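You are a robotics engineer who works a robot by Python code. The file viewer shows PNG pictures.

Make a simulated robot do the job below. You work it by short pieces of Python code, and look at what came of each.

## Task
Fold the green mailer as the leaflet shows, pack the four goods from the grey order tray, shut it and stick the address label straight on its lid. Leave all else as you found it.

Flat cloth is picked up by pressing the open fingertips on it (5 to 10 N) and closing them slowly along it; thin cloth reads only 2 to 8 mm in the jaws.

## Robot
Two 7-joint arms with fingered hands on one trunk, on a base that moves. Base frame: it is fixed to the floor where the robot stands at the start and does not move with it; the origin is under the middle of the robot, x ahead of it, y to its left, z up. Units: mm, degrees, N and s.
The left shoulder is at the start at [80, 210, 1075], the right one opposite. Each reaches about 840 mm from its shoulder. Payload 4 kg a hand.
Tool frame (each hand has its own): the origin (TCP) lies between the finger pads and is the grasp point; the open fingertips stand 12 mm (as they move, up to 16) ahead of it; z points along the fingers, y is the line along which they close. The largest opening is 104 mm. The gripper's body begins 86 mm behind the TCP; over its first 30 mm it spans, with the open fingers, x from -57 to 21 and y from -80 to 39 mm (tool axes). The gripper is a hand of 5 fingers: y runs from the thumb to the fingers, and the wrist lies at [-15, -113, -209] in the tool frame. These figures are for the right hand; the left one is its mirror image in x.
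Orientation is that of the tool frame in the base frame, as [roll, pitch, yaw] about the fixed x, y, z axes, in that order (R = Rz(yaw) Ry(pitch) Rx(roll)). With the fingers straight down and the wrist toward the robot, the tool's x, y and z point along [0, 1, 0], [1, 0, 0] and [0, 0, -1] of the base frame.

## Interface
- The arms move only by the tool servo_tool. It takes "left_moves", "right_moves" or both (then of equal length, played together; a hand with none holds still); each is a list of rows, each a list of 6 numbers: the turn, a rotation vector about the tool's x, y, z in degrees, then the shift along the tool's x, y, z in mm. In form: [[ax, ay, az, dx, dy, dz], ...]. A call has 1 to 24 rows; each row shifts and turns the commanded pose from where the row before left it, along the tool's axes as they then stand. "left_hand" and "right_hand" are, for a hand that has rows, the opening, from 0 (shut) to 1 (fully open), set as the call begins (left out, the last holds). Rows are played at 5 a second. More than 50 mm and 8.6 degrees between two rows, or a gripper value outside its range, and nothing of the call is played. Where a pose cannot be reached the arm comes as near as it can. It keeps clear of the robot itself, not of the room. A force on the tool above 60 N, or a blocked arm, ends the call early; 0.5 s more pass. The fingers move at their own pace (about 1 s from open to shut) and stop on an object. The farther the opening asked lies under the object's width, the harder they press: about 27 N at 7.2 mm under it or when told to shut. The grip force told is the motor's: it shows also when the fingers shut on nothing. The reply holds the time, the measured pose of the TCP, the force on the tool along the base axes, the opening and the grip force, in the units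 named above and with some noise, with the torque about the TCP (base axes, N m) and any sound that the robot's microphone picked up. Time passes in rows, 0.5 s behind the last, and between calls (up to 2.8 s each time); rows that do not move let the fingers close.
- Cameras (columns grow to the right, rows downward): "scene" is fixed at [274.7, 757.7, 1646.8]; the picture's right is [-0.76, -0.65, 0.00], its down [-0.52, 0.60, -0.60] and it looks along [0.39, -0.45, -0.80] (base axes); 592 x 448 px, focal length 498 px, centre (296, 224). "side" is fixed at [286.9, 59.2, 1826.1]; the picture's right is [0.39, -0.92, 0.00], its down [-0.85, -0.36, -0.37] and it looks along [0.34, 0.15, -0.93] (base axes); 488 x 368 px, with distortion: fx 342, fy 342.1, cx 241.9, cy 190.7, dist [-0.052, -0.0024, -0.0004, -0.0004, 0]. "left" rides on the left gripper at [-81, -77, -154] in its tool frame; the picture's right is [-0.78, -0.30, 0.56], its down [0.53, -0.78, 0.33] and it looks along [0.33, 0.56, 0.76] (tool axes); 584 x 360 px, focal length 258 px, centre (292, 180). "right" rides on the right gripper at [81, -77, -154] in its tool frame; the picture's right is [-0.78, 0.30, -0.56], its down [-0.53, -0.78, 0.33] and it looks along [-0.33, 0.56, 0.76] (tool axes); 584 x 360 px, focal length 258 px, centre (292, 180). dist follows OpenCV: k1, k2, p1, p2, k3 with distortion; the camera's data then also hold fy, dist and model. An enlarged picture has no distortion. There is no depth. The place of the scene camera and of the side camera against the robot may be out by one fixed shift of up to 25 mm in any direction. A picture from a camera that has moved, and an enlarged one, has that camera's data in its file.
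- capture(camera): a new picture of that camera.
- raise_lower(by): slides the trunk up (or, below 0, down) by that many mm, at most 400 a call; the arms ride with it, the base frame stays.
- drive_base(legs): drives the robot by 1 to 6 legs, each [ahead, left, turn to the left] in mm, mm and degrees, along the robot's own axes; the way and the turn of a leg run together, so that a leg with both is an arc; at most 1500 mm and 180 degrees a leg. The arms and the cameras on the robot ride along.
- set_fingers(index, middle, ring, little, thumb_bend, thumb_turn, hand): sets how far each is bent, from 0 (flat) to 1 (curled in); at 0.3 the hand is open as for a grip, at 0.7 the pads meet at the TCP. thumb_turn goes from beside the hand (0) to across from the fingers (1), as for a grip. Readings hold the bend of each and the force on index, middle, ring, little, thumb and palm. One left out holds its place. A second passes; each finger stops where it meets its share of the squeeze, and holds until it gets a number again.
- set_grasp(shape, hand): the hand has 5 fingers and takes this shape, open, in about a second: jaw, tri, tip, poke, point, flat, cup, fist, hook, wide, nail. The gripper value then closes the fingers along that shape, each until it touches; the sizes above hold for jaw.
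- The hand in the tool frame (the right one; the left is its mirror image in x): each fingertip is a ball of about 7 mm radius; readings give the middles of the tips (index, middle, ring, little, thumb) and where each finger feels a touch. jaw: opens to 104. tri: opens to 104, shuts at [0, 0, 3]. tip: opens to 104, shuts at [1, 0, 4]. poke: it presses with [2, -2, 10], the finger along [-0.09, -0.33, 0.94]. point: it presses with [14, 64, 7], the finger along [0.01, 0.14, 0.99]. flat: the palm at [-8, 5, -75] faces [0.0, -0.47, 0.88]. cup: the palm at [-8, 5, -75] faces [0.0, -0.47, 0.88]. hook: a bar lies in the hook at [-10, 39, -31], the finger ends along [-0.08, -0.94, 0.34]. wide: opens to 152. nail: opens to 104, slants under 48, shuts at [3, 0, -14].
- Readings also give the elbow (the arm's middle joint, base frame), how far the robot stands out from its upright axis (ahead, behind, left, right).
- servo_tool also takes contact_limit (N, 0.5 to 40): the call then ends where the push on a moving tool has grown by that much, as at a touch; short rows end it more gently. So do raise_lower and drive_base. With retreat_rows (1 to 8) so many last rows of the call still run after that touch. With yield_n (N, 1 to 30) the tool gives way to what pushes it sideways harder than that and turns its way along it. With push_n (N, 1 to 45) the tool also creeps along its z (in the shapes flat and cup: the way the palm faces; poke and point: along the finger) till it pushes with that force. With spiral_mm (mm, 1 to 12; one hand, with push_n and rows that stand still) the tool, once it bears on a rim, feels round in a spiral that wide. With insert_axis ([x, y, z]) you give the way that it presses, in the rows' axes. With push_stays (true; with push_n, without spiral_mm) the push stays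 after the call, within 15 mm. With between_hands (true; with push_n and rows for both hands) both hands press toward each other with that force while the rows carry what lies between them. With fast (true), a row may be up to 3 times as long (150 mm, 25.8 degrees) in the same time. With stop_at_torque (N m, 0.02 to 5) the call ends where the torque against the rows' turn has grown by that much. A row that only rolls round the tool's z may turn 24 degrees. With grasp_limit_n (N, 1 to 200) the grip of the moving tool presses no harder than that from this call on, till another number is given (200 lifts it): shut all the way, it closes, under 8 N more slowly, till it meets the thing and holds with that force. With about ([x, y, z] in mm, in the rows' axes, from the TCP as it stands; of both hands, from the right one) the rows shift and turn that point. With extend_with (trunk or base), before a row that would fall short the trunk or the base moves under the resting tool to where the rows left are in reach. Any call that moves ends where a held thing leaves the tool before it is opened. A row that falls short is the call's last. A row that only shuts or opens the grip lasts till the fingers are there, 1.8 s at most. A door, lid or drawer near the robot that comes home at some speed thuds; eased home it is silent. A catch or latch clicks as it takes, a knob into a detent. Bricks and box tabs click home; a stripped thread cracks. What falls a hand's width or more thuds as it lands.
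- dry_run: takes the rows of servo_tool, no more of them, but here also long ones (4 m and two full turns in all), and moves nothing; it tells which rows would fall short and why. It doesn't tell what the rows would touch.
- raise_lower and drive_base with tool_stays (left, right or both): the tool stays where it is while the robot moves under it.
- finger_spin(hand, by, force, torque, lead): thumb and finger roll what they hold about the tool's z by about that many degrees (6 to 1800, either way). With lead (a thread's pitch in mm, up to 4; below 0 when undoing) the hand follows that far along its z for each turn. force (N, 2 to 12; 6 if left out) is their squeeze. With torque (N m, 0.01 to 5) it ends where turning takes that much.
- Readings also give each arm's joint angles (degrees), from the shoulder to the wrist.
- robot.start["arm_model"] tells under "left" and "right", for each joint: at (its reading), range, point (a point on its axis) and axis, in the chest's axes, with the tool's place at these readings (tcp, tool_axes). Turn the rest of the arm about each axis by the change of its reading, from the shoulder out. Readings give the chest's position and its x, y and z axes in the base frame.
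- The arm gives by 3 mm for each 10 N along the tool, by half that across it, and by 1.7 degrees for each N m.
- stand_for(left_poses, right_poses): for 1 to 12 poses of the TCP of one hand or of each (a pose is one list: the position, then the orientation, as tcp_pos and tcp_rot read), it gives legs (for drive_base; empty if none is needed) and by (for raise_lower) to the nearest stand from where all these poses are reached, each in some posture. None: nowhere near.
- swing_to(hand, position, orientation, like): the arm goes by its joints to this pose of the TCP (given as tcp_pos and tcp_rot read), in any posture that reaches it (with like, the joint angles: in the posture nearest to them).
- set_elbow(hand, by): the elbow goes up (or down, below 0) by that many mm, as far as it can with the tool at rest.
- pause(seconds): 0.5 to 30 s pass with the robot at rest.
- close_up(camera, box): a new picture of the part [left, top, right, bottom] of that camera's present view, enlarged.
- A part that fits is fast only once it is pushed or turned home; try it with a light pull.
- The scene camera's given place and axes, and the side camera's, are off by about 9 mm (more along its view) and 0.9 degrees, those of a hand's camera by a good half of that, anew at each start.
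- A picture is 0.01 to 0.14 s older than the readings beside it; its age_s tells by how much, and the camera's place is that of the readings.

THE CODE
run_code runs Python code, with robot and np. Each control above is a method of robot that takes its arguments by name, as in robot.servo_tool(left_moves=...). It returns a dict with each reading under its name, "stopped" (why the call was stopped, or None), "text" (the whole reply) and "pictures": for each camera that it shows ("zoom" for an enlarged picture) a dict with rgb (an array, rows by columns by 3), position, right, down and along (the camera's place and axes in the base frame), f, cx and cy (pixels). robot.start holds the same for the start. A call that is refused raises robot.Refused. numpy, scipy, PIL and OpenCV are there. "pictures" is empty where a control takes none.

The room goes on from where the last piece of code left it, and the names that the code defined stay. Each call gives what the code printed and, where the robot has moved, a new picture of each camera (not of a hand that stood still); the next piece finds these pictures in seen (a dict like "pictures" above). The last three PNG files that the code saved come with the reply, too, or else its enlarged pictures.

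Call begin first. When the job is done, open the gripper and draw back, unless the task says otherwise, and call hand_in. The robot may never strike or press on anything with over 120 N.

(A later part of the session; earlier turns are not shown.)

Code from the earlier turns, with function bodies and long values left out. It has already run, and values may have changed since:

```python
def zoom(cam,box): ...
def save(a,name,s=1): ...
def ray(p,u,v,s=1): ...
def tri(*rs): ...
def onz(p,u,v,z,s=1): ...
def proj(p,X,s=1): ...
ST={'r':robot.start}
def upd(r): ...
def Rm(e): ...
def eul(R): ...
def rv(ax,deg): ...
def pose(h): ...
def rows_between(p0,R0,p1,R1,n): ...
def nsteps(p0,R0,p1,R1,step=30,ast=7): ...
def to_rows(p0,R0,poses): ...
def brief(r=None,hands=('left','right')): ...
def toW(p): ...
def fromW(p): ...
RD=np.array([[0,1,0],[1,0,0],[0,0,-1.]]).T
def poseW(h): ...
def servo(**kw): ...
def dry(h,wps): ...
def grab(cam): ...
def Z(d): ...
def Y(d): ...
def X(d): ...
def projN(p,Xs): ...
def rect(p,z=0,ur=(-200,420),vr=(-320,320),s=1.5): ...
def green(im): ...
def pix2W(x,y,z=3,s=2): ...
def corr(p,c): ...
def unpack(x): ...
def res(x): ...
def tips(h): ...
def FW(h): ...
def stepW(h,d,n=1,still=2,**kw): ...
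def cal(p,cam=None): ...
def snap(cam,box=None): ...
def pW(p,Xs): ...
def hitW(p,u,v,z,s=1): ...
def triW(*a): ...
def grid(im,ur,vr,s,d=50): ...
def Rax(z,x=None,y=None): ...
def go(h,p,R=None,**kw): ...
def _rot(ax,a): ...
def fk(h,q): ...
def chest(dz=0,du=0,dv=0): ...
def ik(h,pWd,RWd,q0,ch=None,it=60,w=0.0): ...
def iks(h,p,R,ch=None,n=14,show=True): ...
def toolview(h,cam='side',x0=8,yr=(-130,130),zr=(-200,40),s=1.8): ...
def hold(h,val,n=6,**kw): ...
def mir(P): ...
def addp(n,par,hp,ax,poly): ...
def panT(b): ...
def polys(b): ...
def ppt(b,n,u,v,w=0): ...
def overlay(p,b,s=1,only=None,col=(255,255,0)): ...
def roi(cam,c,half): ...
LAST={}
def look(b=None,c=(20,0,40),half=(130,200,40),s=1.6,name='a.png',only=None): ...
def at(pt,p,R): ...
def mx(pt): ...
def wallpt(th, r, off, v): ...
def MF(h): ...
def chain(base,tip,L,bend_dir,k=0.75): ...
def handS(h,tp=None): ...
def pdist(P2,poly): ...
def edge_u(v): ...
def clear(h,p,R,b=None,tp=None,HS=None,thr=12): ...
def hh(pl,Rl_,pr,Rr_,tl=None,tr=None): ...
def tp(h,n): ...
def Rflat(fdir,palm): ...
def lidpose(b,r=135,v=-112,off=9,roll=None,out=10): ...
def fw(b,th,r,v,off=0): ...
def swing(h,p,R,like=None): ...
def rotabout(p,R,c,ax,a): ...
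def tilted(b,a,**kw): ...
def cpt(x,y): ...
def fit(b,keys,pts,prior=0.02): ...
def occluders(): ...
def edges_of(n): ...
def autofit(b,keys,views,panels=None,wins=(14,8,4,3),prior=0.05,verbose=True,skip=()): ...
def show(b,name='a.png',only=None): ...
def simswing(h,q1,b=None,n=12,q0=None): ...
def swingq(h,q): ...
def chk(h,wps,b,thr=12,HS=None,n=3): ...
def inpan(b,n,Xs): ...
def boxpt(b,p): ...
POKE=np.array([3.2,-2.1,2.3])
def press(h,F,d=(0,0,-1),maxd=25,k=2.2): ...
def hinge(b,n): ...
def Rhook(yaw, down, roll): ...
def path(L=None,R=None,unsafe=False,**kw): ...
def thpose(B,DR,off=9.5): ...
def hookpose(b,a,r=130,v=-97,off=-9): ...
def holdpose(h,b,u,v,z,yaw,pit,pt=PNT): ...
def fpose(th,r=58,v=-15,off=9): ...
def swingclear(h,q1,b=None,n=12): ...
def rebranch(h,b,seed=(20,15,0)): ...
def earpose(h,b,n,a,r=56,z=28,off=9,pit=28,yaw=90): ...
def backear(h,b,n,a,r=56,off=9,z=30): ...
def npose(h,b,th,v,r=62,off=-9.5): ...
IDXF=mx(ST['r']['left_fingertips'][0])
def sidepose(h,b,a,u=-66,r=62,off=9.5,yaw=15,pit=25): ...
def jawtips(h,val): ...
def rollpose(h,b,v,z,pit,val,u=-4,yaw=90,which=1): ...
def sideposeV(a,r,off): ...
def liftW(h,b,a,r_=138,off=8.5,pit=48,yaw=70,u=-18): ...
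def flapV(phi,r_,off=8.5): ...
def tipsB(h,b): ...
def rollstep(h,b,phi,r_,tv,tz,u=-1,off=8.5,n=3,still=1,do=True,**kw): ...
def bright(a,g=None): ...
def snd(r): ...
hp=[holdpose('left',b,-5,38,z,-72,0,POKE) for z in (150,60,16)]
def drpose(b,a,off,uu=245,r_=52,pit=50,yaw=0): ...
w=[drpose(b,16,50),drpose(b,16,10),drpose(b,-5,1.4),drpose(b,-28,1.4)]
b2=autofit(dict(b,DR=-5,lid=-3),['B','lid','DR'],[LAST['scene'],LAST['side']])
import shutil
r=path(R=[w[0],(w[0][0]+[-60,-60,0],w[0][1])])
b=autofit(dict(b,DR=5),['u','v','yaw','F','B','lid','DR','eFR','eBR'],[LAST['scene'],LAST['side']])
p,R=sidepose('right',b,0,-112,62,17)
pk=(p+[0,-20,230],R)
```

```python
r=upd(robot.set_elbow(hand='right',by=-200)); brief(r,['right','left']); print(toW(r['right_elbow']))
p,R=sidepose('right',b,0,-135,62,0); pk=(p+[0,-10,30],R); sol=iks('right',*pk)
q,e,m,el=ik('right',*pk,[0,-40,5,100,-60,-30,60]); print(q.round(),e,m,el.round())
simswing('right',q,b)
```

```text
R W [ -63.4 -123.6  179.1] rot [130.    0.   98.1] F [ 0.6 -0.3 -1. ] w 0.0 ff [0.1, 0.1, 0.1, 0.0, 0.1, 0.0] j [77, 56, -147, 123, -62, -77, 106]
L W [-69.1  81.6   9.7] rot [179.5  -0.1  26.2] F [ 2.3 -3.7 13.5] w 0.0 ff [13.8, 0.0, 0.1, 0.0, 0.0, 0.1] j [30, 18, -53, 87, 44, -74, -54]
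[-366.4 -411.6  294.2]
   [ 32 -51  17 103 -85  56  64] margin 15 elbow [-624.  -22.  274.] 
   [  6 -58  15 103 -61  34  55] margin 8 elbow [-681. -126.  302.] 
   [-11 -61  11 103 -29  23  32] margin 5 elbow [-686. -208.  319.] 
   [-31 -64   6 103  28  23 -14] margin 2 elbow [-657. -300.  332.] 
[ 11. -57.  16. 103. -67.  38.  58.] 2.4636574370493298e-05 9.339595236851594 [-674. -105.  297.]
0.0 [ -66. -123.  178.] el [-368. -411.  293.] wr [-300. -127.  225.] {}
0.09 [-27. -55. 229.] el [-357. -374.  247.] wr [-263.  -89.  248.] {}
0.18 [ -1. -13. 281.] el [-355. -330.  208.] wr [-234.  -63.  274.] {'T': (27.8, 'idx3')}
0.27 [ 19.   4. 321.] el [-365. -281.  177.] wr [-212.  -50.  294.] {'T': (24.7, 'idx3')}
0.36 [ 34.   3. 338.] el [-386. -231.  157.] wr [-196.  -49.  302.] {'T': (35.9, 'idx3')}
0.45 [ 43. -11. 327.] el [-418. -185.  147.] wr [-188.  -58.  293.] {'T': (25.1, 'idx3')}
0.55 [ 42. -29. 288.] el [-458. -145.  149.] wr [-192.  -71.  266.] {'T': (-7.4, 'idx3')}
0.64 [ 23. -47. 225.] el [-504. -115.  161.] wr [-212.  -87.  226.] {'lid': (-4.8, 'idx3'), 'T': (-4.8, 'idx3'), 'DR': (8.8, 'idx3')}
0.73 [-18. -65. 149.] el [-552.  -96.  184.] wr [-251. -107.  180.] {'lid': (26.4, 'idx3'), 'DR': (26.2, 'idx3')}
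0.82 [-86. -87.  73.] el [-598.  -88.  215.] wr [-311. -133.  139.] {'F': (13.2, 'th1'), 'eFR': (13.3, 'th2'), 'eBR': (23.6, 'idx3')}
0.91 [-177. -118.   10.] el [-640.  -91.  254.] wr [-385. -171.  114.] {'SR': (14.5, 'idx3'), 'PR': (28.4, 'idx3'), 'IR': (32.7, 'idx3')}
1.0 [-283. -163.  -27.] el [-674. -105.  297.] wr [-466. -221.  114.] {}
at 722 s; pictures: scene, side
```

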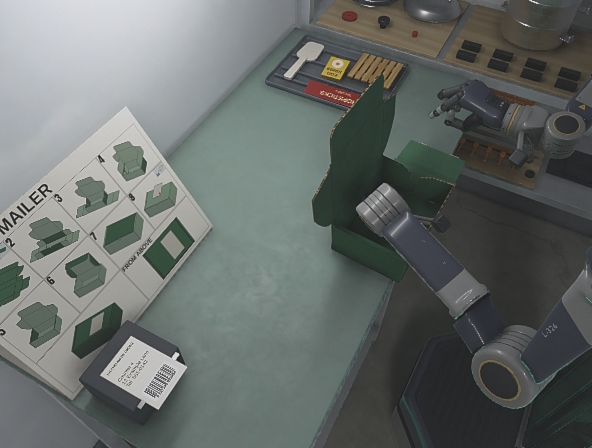

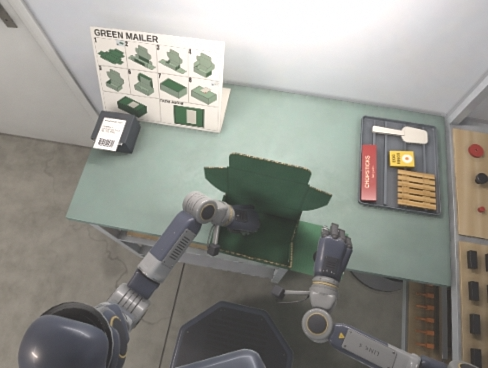

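```python
def swingcost(h,q0,q1,b,n=12,other=True):
    c,Rc=chest();HS=handS(h);worst=99;P=[]
    oh='left' if h=='right' else 'right'; po=poseW(oh)
    for t in np.linspace(0,1,n):
        q=np.array(q0)+(np.array(q1)-np.array(q0))*t;p,R,pts,_=fk(h,q);p=c+Rc@p;R=Rc@R;P.append(p)
        o=clear(h,p,R,b,HS=HS,thr=60)
        worst=min([worst]+[v[0] for v in o.values()])
        if other: worst=min(worst,(hh(*po,p,R) if h=='right' else hh(p,R,*po))[0]-20)
        wr=c+Rc@pts[5]
        worst=min(worst,np.hypot(*(wr-c)[:2])-170)
    P=np.array(P);d=P[-1]-P[0];L=np.linalg.norm(d);t=np.clip((P-P[0])@d/max(L*L,1),0,1);dev=np.linalg.norm(P-P[0]-t[:,None]*d,axis=1).max()
    return worst,dev,min(P[0,2],P[-1,2])-P[:,2].min()
q0=np.array(ST['r']['right_joint angles'])
res=[]
for pm in ((-100,-260,120),(-140,-260,80),(-100,-300,150),(-160,-300,120),(-180,-250,60)):
  for yaw,pit in ((15,25),(0,25),(15,45),(-15,30),(30,10)):
    R=Z(yaw)@Y(-pit)@RD
    for s0 in ([30,-10,-10,110,-80,-60,90],[10,-15,0,120,0,-60,0],[60,-10,-40,110,-60,-60,90]):
        q,e,m,el=ik('right',pm,R,s0)
        if e<2 and m>8:
            w_,dev,sink=swingcost('right',q0,q,b,n=8); res.append((round(w_),round(dev),round(sink),pm,yaw,pit,q.round(),round(m)))
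res.sort(key=lambda x:-min(x[0],50)+x[1]*0.1)
for x in res[:10]: print(x)
```

```text
(39, 142, 0, (-100, -260, 120), 30, 10, array([  18.,    8.,   29.,  111.,   42., -101.,  -61.]), 14)
(33, 126, 0, (-140, -260, 80), 30, 10, array([ 13.,  -2.,  36., 111.,  47., -95., -68.]), 20)
(33, 134, 0, (-100, -300, 150), 15, 25, array([ 17.,   1.,  40., 114.,  56., -88., -60.]), 27)
(31, 133, 0, (-100, -300, 150), 0, 25, array([ 16., -10.,  31., 122.,  48., -67., -45.]), 25)
(27, 113, 0, (-160, -300, 120), 15, 25, array([  9., -14.,  53., 115.,  69., -83., -67.]), 32)
(36, 217, 14, (-160, -300, 120), -15, 30, array([-27., -57.,  35., 126., -22., -16.,  56.]), 9)
(24, 106, 0, (-180, -250, 60), 30, 10, array([  7., -14.,  42., 114.,  55., -89., -71.]), 26)
(29, 208, 6, (-160, -300, 120), -15, 30, array([-20., -53.,  34., 126.,  -1., -15.,  30.]), 13)
(28, 208, 18, (-100, -260, 120), 0, 25, array([-39., -42.,  51., 123.,  33., -31.,  -2.]), 24)
(14, 116, 0, (-160, -300, 120), 0, 25, array([  7., -29.,  42., 123.,  65., -56., -53.]), 24)
at 722 s; pictures: none, as the robot has not moved
```

```python
R=Z(15)@Y(-25)@RD
q,e,m,el=ik('right',(-100,-300,150),R,[17,1,40,114,56,-88,-60]); print(swingcost('right',q0,q,b,n=20))
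r=swing('right',np.array([-100,-300,150.]),R,q)
r=upd(robot.set_grasp(shape='flat',hand='right'))
for i in range(2): r=upd(robot.set_fingers(middle=1,ring=1,little=1,hand='right'))
print(r['right_fingertips'],r['right_bend']); brief(r,['left'])
w=[(np.array([-240,-260,100.]),R),(lambda x:(x[0]+[0,-20,60],x[1]))(sidepose('right',b,0,-118,62,17)),sidepose('right',b,0,-115,62,17)]
chk('right',w,b)
```

```text
(33.7, np.float64(135.590656122783), np.float64(0.0))
R W [ -99.3 -300.5  150.7] rot [155.1  -0.2 116. ] F [ 0.2 -0.2  0.2] w 0.0 ff [0.0, 0.1, 0.0, 0.0, 0.0, 0.1] j [35, 1, 22, 114, 57, -88, -60]
elbow [-423.4 -144.2  146.1]
[[10.8, 92.5, -20.6], [-9.9, 12.7, 2.1], [-29.1, 8.2, -3.2], [-51.5, 7.6, -15.7], [41.2, 57.2, -48.4]] [0.02, 0.68, 0.71, 0.7, 0.33, 0.09]
L W [-70.   85.   11.8] rot [179.6  -0.1  26.2] F [-5.9  5.9 20.3] w 0.0 ff [19.6, 0.0, 0.0, 0.0, 0.0, 0.0] j [30, 18, -53, 87, 44, -75, -54]
right every row is in reach | {}
at 733 s; pictures: scene, right, left, side
```

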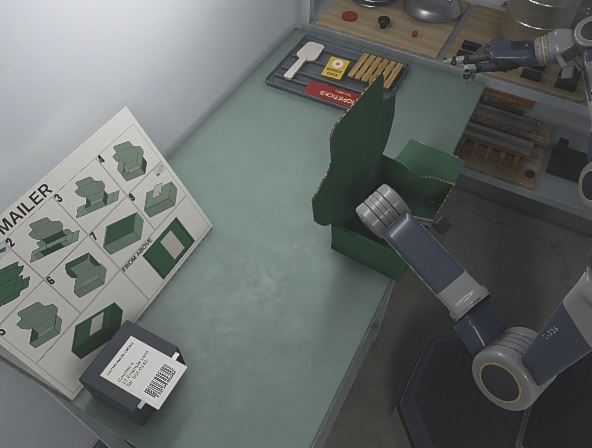

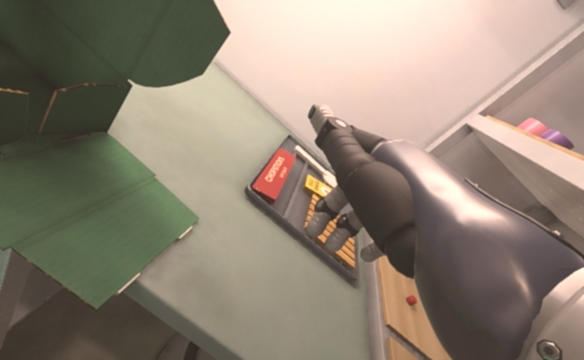

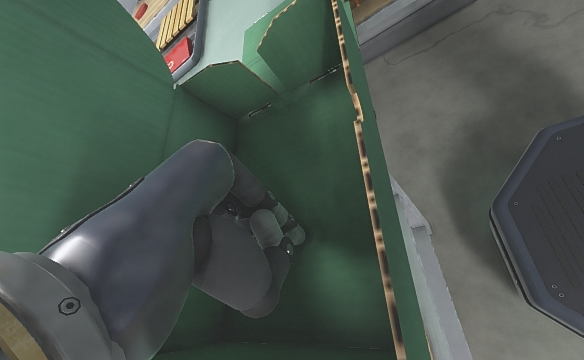

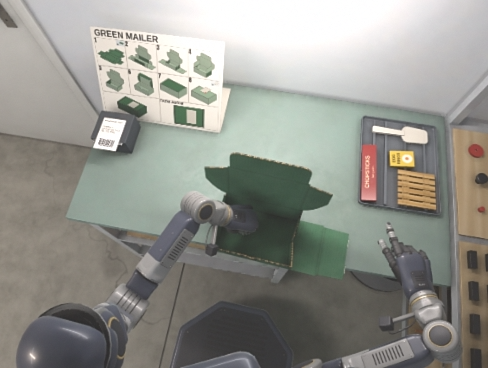

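```python
r=upd(robot.set_fingers(middle=1,ring=1,little=1,hand='right')); print(r['right_fingertips'],r['right_bend'])
look(b); b=autofit(b,['u','v','yaw','F','B','lid','eFR','eBR','SR'],[LAST['scene'],LAST['side']])
w=[(np.array([-240,-260,100.]),R),(lambda x:(x[0]+[0,-20,60],x[1]))(sidepose('right',b,0,-118,62,17)),sidepose('right',b,0,-115,62,17)]
if chk('right',w,b):
    r=path(R=w); brief(r,['right','left']); print(tipsB('right',b), toW(r['right_elbow']))
    w2=[sidepose('right',b,0,-68,62,17)]+[sidepose('right',b,a,u,62,off) for a,u,off in ((0,-68,10),(12,-66,10),(25,-62,10),(40,-58,10),(55,-55,10),(70,-52,10),(80,-52,10),(89,-52,10))]
    for a,(p,R_) in zip((0,0,12,25,40,55,70,80,89),w2): print(a,clear('right',p,R_,dict(b,SR=a)))
    print(dry('right',w2))
show(b)
```

```text
[[11.8, 93.1, -21.0], [-10.3, -21.1, -37.6], [-22.9, -24.4, -41.7], [-40.8, -22.0, -49.6], [41.2, 57.2, -48.4]] [0.01, 0.9, 0.9, 0.91, 0.33, 0.13]
{'u': -67.7, 'v': 45.1, 'yaw': -1.8, 'F': 86.3, 'B': 84.3, 'lid': -1.8, 'eFR': 95.4, 'eBR': 94.1, 'SR': 1.2} n 435 med 0.79
right every row is in reach | {}
R W [-259.1 -159.9  -73.7] rot [155.1   0.1 114.2] F [-0.5 -0.1 -0.5] w 39.2 ff [0.0, 0.0, 0.0, 0.0, 0.0, 0.0] j [66, -39, 10, 93, 74, -75, -123]
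L W [-69.6  85.8  12.4] rot [179.1  -0.2  26.3] F [-2.   5.5 20.7] w 0.0 ff [20.1, 0.0, 0.0, 0.0, 0.0, 0.0] j [31, 18, -53, 87, 44, -75, -54]
[[-114.9 -179.1  -15.3]
 [-211.4 -228.6  -24.1]
 [-212.6 -244.1  -21.3]
 [-211.  -263.7  -18.3]
 [-165.3 -162.8   -5.8]] [-497.4   31.4  227.9]
0 {'SR': (-2.0, 'idx2'), 'PR': (6.3, 'idx2'), 'IR': (11.3, 'idx2')}
0 {'SR': (-5.8, 'idx2'), 'PR': (4.9, 'idx2'), 'IR': (10.3, 'idx2')}
12 {'SR': (-7.8, 'idx2'), 'PR': (2.1, 'idx2'), 'IR': (7.5, 'idx2')}
25 {'SR': (-8.0, 'idx2'), 'PR': (-1.2, 'idx2'), 'IR': (4.0, 'idx2')}
40 {'SR': (-7.8, 'idx2'), 'PR': (-4.3, 'idx2'), 'IR': (-0.3, 'idx2')}
55 {'SR': (-4.4, 'idx2'), 'PR': (-4.1, 'idx2'), 'IR': (-1.3, 'idx2')}
70 {'SR': (-0.8, 'idx2'), 'PR': (-0.6, 'idx2'), 'IR': (1.0, 'idx2')}
80 {'SR': (0.3, 'idx3'), 'PR': (1.7, 'idx2'), 'IR': (3.3, 'idx2')}
89 {'F': (10.4, 'idx2'), 'eFR': (6.4, 'idx3'), 'SR': (0.3, 'idx3'), 'PR': (3.4, 'idx2'), 'IR': (5.6, 'idx2')}
every row is in reach
right fingertips at the last pose, as now bent (base frame): [[503.0, -10.0, 844.0], [414.0, -74.0, 835.0], [415.0, -88.0, 837.0], [420.0, -108.0, 841.0], [450.0, -2.0, 853.0]]
at 739 s; pictures: scene, right, side, a.png
```

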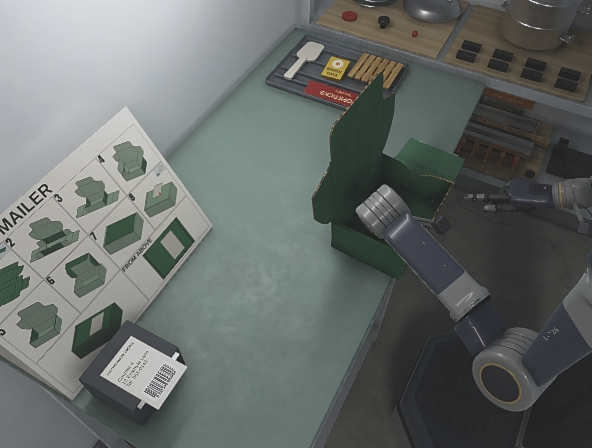

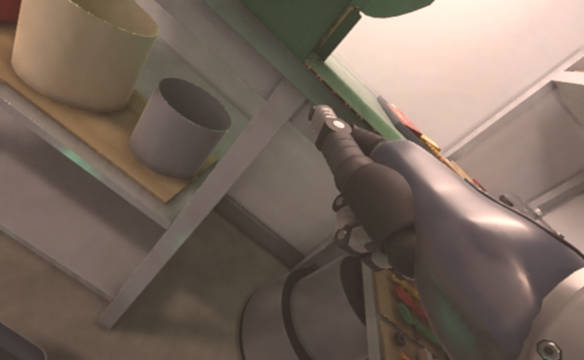

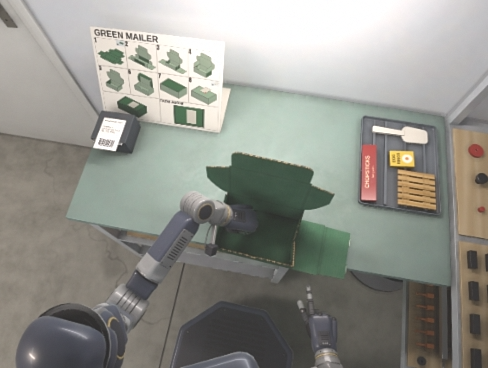

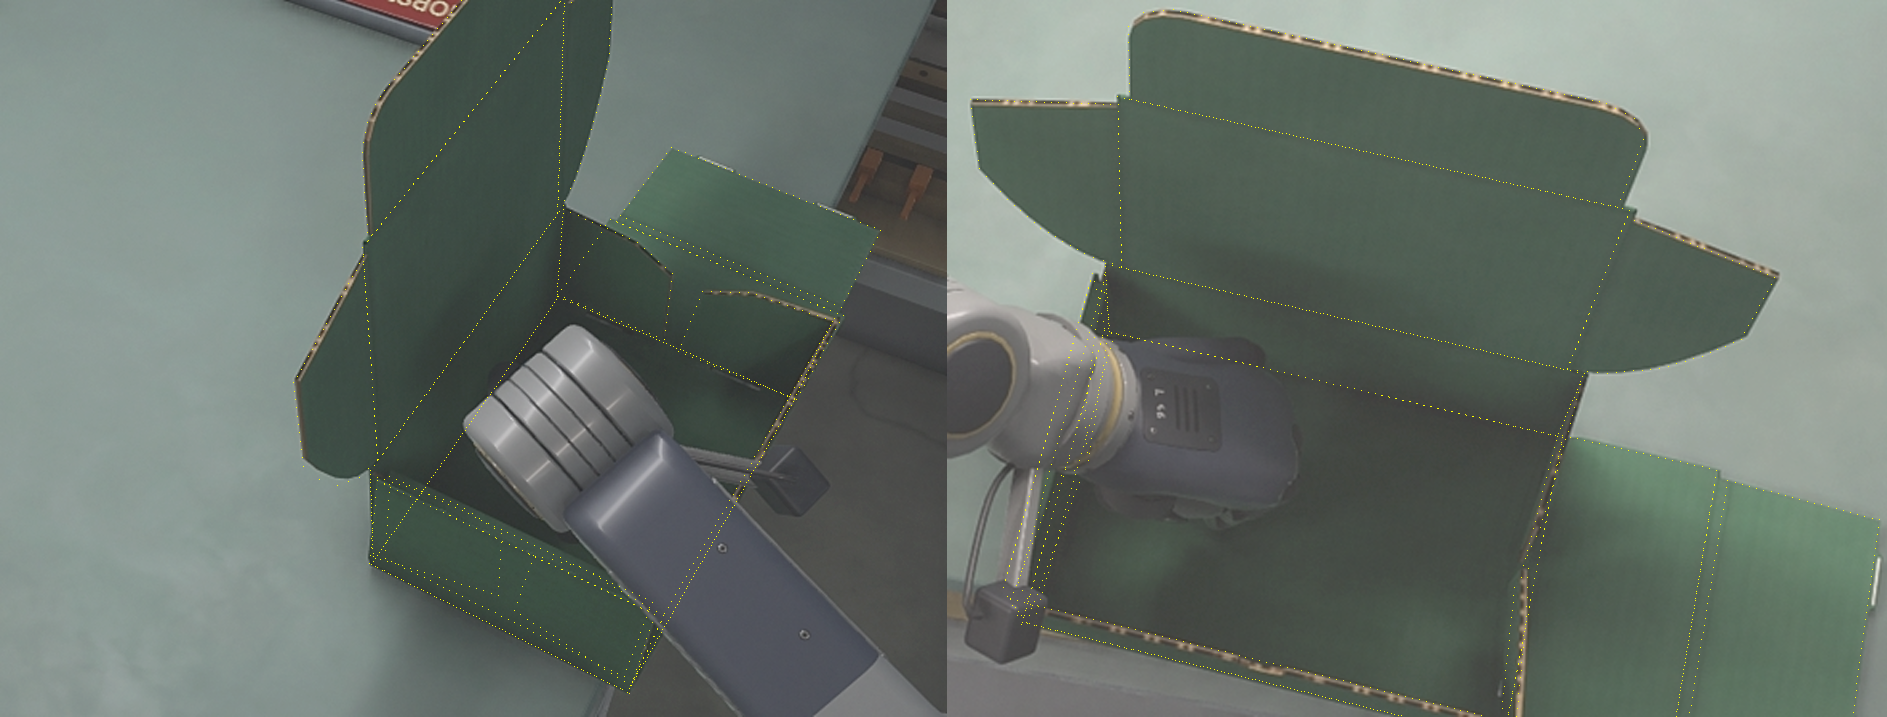

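```python
r=path(R=[sidepose('right',b,0,-100,62,21),sidepose('right',b,0,-68,62,21)],step=10); brief(r,['right'])
arc=[sidepose('right',b,a,u,62,off) for a,u,off in ((0,-68,14),(12,-66,14),(25,-62,14),(40,-58,14),(55,-55,12),(70,-52,11),(80,-52,10),(87,-52,10))]
r=path(R=arc[:4],step=8); brief(r,['right','left'])
look(dict(b,SR=45))
```

```text
R W [-213.4 -159.9  -79.9] rot [155.1   0.1 113.6] F [ 0.8 -0.5  0. ] w 39.2 ff [0.0, 0.0, 0.0, 0.1, 0.0, 0.1] j [67, -36, 1, 91, 71, -68, -118]
R W [-204.7 -156.   -28.4] rot [155.2   0.2 114.2] F [-0.9 -1.2 -2.7] w 39.2 ff [2.6, 0.1, 0.0, 0.0, 0.0, 0.0] j [67, -40, -1, 103, 68, -68, -110]
L W [-67.6  84.4  13. ] rot [179.2  -0.3  26.3] F [-1.3  3.  18.8] w 0.0 ff [19.4, 0.0, 0.1, 0.0, 0.1, 0.1] j [30, 18, -53, 87, 44, -74, -54]
at 743 s; pictures: scene, right, side, a.png
```

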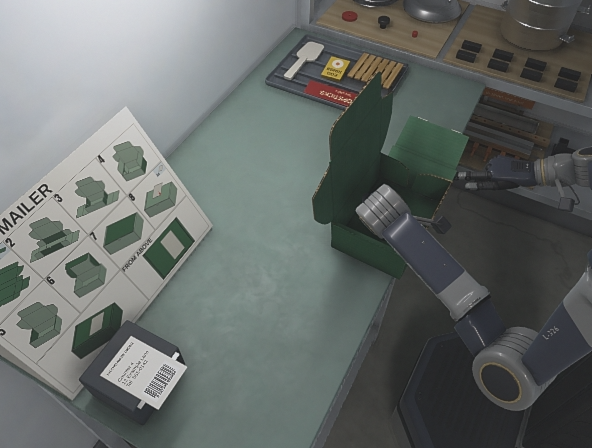

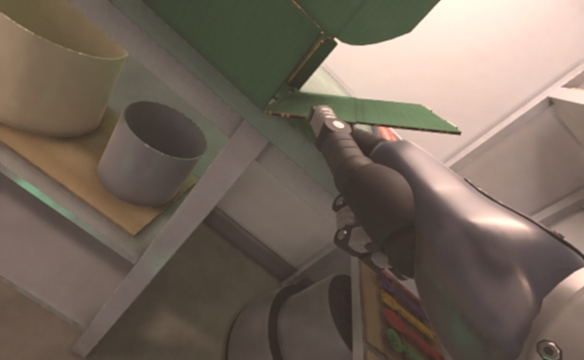

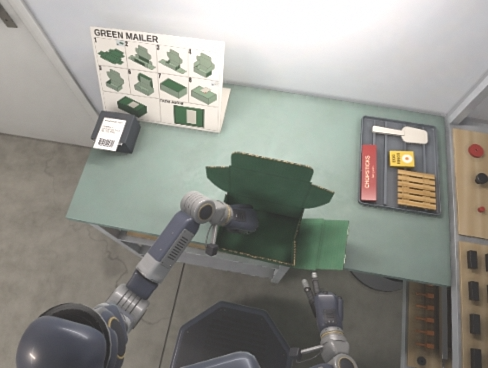

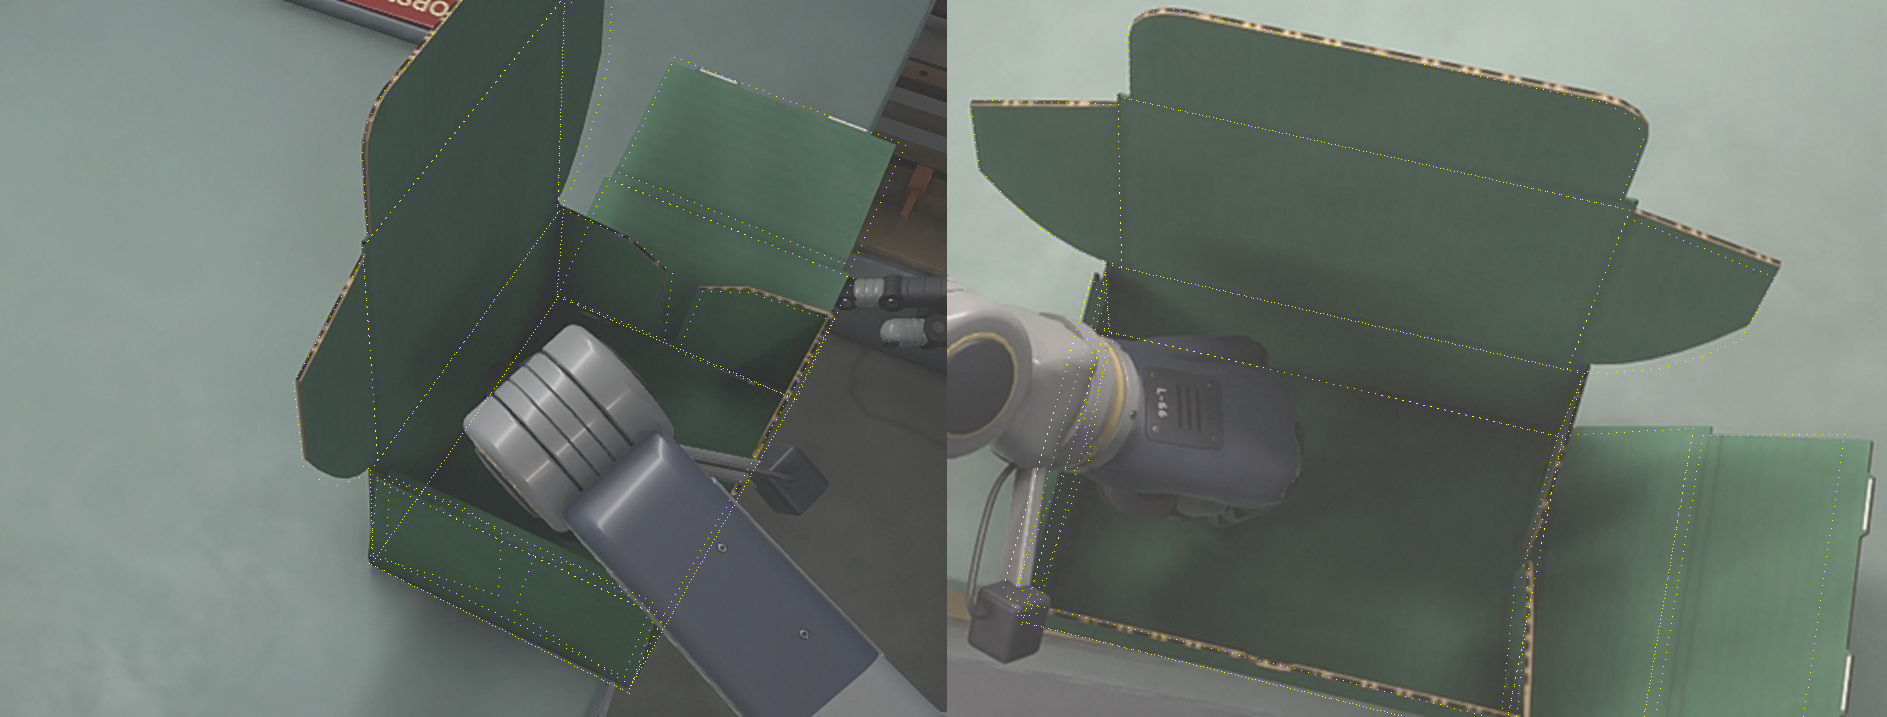

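```python
b=autofit(dict(b,SR=38),['u','v','yaw','SR','eFR','eBR'],[LAST['scene'],LAST['side']])
arc=[sidepose('right',b,a,u,62,off) for a,u,off in ((50,-55,12),(60,-53,11),(70,-52,11),(80,-52,10),(87,-52,10))]
r=path(R=arc,step=8); r=upd(robot.pause(seconds=2)); brief(r,['right','left'])
look(b); b=autofit(dict(b,SR=85),['u','v','yaw','SR','F','B','lid'],[LAST['scene'],LAST['side']]); show(b)
```

```text
{'u': -65.4, 'v': 43.2, 'yaw': -0.9, 'SR': 36.4, 'eFR': 95.1, 'eBR': 94.3} n 438 med 0.74
R W [-190.8 -116.8    5.6] rot [154.9  -0.1 114.7] F [ 0.2 -1.2  0. ] w 40.4 ff [1.3, 0.0, 0.1, 0.1, 0.1, 0.0] j [71, -49, -8, 111, 62, -67, -109]
L W [-67.7  84.3  13. ] rot [179.1  -0.3  26.4] F [-0.9  3.4 20.1] w 0.0 ff [19.4, 0.1, 0.1, 0.0, 0.0, 0.0] j [30, 18, -53, 87, 44, -74, -54]
{'u': -65.7, 'v': 43.8, 'yaw': -1.0, 'SR': 84.2, 'F': 86.5, 'B': 84.1, 'lid': -1.5} n 460 med 0.67
at 747 s; pictures: scene, right, side, a.png
```

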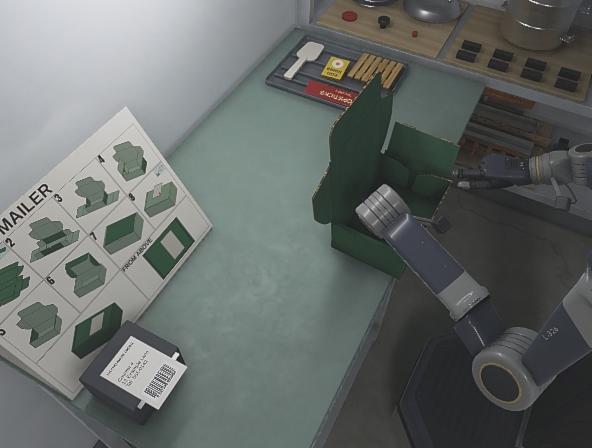

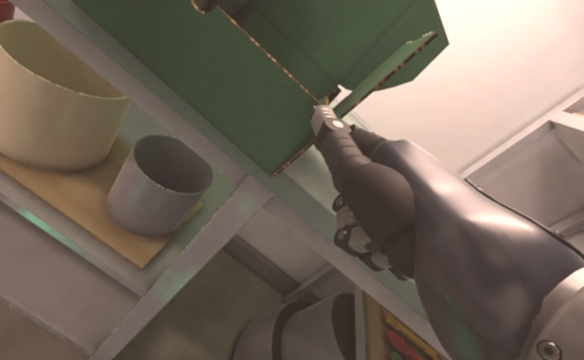

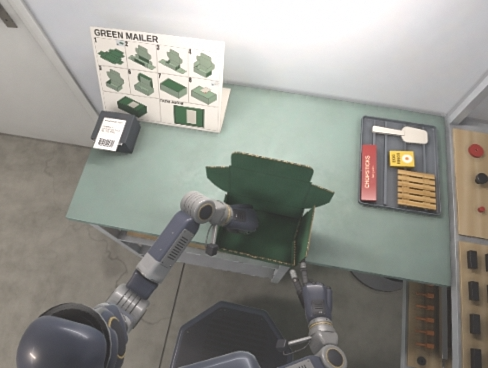

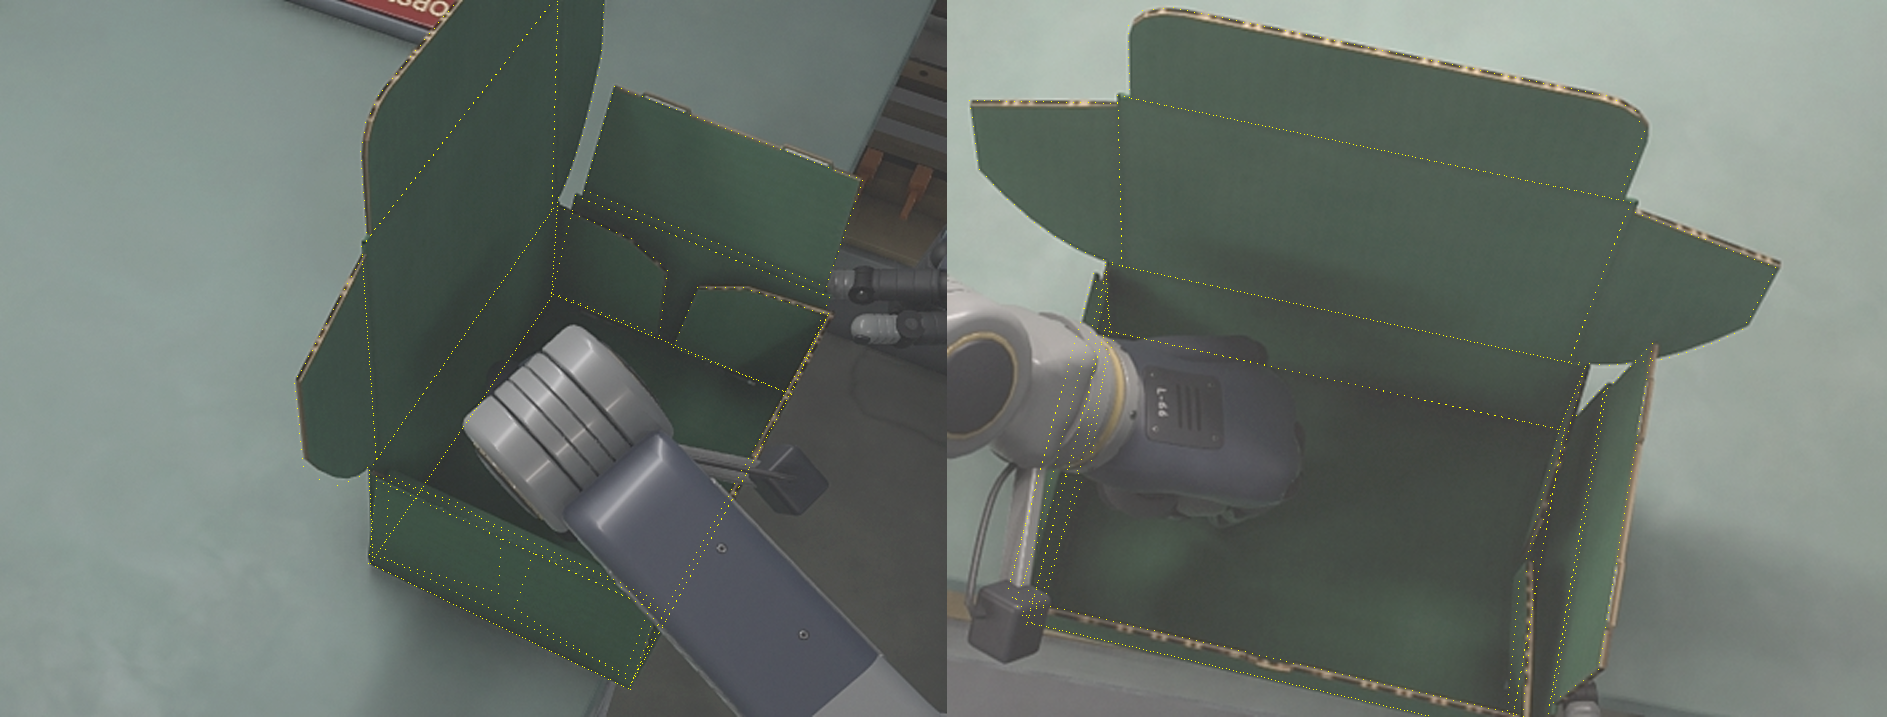

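```python
r=path(R=[sidepose('right',b,91,-52,62,10)],step=3); r=upd(robot.pause(seconds=3)); brief(r,['right'])
p,R=poseW('right')
w=[(p+[-10,-50,0],R),(p+[-30,-110,30],R),(p+[-20,-150,150],R)]
if chk('right',w,None):
    r=path(R=w); brief(r,['left','right'])
    r=upd(robot.set_grasp(shape='jaw',hand='right')); r=hold('right',1.0,n=5); print(r['right_fingertips'])
    look(b); b=autofit(dict(b,SR=55),['u','v','yaw','SR','F','B','lid','eFR','eBR'],[LAST['scene'],LAST['side']]); show(b)
    pre=[rollpose('right',b,280,135,45,1,u=-40,yaw=60,which=0),rollpose('right',b,238,112,47,1,u=-18,yaw=68,which=0)]
    seq=[(56,47,68),(63,46,73),(72,44,79),(81,42,85),(87,40,90)]
    w=[liftW('right',b,a,pit=pt,yaw=y) for a,pt,y in seq]
    chk('right',pre,b); print(dry('right',pre+w)); iks('right',*w[0]); iks('right',*w[-1])
```

```text
R W [-190.9 -110.1    4.6] rot [154.9  -0.1 114.7] F [-0.3 -0.5 -1.1] w 39.9 ff [1.2, 0.1, 0.0, 0.1, 0.0, 0.0] j [71, -50, -8, 112, 63, -66, -110]
right every row is in reach | {}
L W [-67.5  84.1  12.9] rot [179.1  -0.4  26.6] F [-0.3  3.4 18.8] w 0.0 ff [19.2, 0.1, 0.0, 0.1, 0.0, 0.1] j [30, 18, -53, 87, 44, -74, -54]
R W [-208.5 -261.   153.5] rot [154.9  -0.1 115.1] F [-0.5  0.8 -0.8] w 39.0 ff [0.1, 0.1, 0.1, 0.0, 0.0, 0.0] j [68, -17, 11, 128, 68, -101, -71]
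[[6.1, 57.5, 3.2], [-11.0, 58.1, 4.3], [-27.9, 59.7, -0.4], [-42.9, 56.7, -18.4], [-0.1, -59.9, 0.8]]
{'u': -65.5, 'v': 43.6, 'yaw': -0.9, 'SR': 62.8, 'F': 86.3, 'B': 84.2, 'lid': -1.7, 'eFR': 94.9, 'eBR': 94.5} n 436 med 0.72
right every row is in reach | {'shelf': (2.5, 'wrist', [-127.0, -276.0, 95.0])}
every row is in reach
right fingertips at the last pose, as now bent (base frame): [[541.0, -13.0, 919.0], [557.0, -8.0, 920.0], [574.0, -7.0, 923.0], [592.0, -18.0, 936.0], [562.0, -101.0, 845.0]]
   [-86 -41  85  67 -49  81  70] margin 21 elbow [-452. -352.  221.] 
   [ -86  -33   96   67  119  -88 -106] margin 21 elbow [-450. -318.  195.] 
   [  91   52 -110   67  -30   74   61] margin 16 elbow [-440. -396.  267.] 
   [ 76  18 -42  67 -86 104  79] margin 11 elbow [-413. -237.  157.] 
   [ 71  48 -87  67 -53  87  78] margin 28 elbow [-364. -372.  244.] 
   [ 68  38 -69  67 111 -95 -97] margin 20 elbow [-368. -328.  206.] cur
   [  5  82 140  67  99 115  16] margin 0 elbow [-120. -170.  419.]
at 757 s; pictures: scene, right, side, a.png
```

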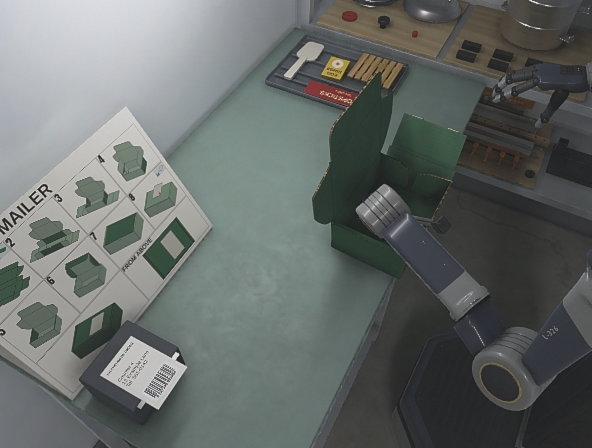

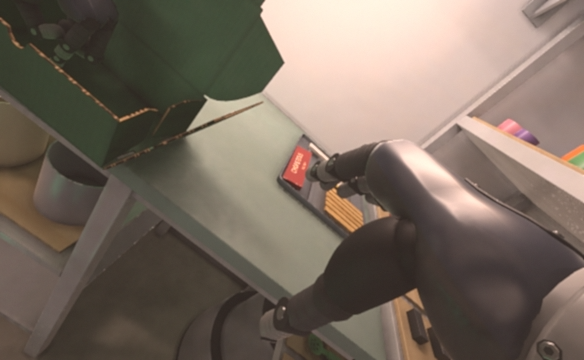

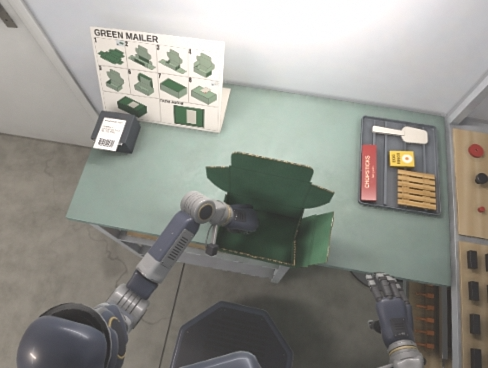

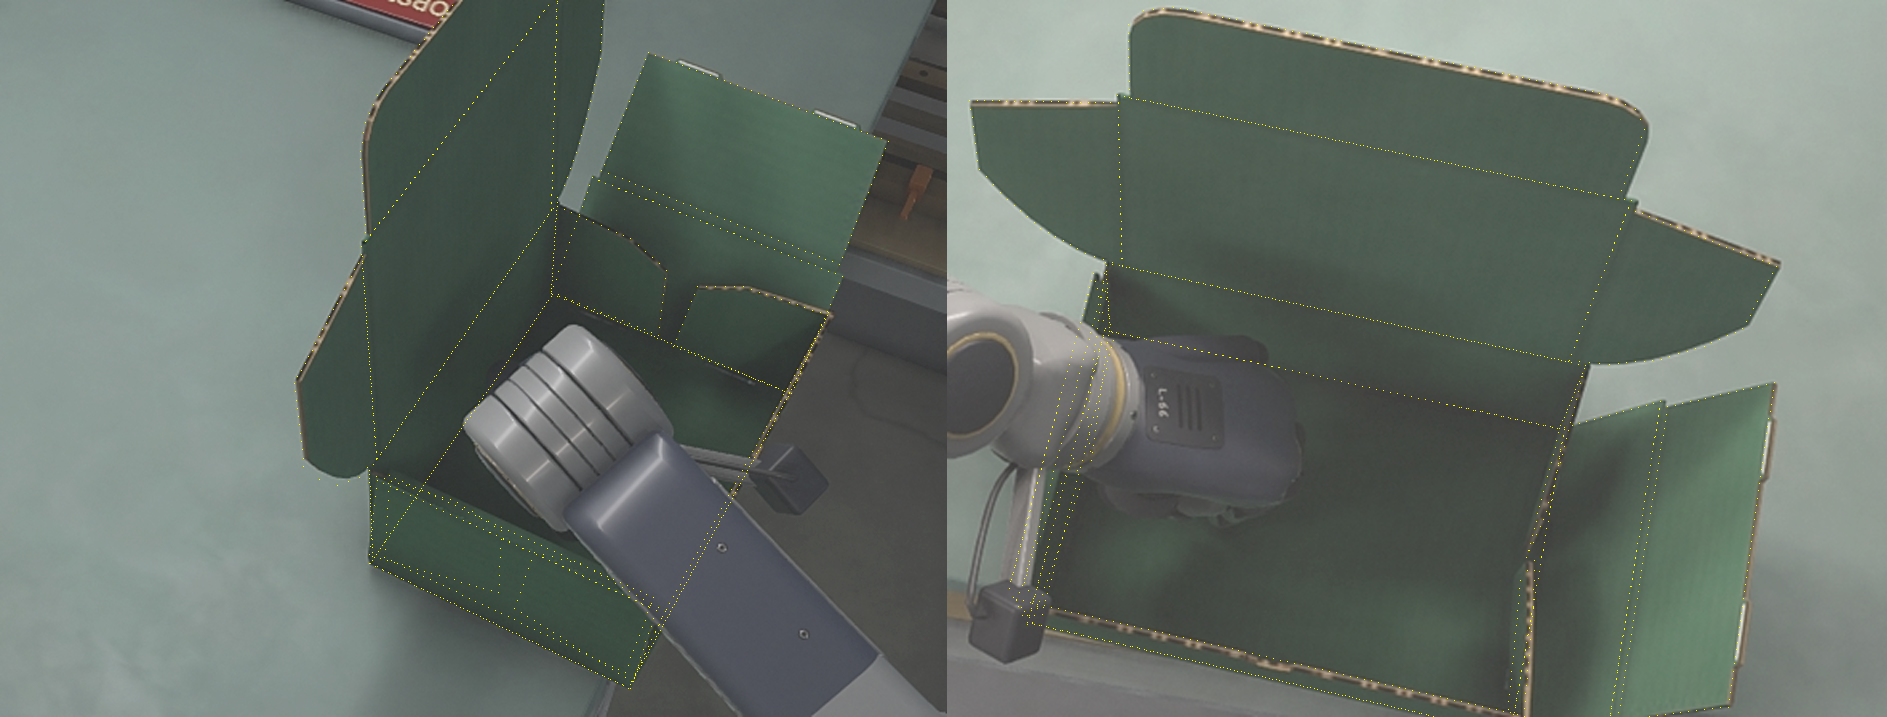

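```python
pre=[rollpose('right',b,235,140,40,1,u=-45,yaw=50,which=0),rollpose('right',b,210,122,45,1,u=-18,yaw=70,which=0)]
seq=[(64,45,73),(72,44,79),(81,42,85),(87,40,90)]
w=[liftW('right',b,a,pit=pt,yaw=y) for a,pt,y in seq]
if chk('right',pre,b,thr=25):
    r=path(R=pre); brief(r,['right'])
    r=path(R=w,step=12,ast=4); brief(r,['right','left'])
    seq=[(0,56,40),(15,56,38),(30,56,35),(45,55,32),(60,54,30),(70,54,28)]
    w=[rollpose('right',b,*flapV(f,r_),pt,1,u=-1) for f,r_,pt in seq]
    print([hh(*poseW('left'),*x)[0].round() for x in w])
    if chk('right',w,None):
        for k in (slice(0,3),slice(3,6)):
            r=path(R=w[k],step=8,ast=4); brief(r,['left','right'])
        print(tipsB('right',b))
        b.update(SR=90,PR=35,IR=35); look(b,c=(-60,-50,60),half=(110,130,70))
```

```text
right every row is in reach | {'IR': (19.7, 'idx3', [-97.0, -209.0, 82.0])}
R W [ -98.2 -209.    81.8] rot [135.    0.1 170.1] F [ 0.1 -0.4  0.4] w 97.8 ff [0.0, 0.0, 0.0, 0.1, 0.0, 0.1] j [50, 17, -3, 68, 80, -114, -99]
R W [ -80.4 -135.8  103.3] rot [ 140.     0.  -170.2] F [0.5 0.2 1.7] w 97.5 ff [0.0, 0.5, 0.1, 0.1, 0.0, 0.0] j [40, 24, -14, 67, 82, -115, -95]
L W [-68.1  84.1  11.6] rot [179.1  -0.3  26.4] F [-1.1  2.4 18.8] w 0.0 ff [19.5, 0.0, 0.0, 0.1, 0.0, 0.0] j [30, 18, -53, 87, 44, -74, -54]
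[np.float64(124.0), np.float64(109.0), np.float64(94.0), np.float64(79.0), np.float64(66.0), np.float64(58.0)]
right every row is in reach | {}
L W [-68.1  84.1  11.6] rot [179.1  -0.3  26.4] F [ 0.5  3.1 19.8] w 0.0 ff [19.6, 0.1, 0.1, 0.1, 0.0, 0.0] j [30, 18, -53, 87, 44, -74, -54]
R W [ -78.9 -104.2  107.9] rot [ 144.8    0.3 -170.3] F [ 0.3 -1.5  0.9] w 97.9 ff [0.0, 1.7, 0.0, 0.1, 0.1, 0.0] j [36, 21, -16, 75, 79, -110, -90]
L W [-68.1  84.1  11.6] rot [179.1  -0.3  26.4] F [-0.7  3.6 20. ] w 0.0 ff [19.6, 0.1, 0.0, 0.1, 0.1, 0.0] j [30, 18, -53, 87, 44, -74, -54]
R W [-79.1 -77.   83.9] rot [ 151.7   -0.3 -169.8] F [-0.  -1.3  1.9] w 97.9 ff [0.1, 1.8, 0.0, 0.0, 0.0, 0.0] j [33, 19, -19, 79, 72, -105, -89]
[[ -17.6  -70.5  105.9]
 [  -0.7  -65.9  108.6]
 [  16.1  -68.3  112.4]
 [  31.2  -79.4  126.8]
 [ -12.8 -172.9   54.6]]
at 768 s; pictures: scene, right, side, a.png
```

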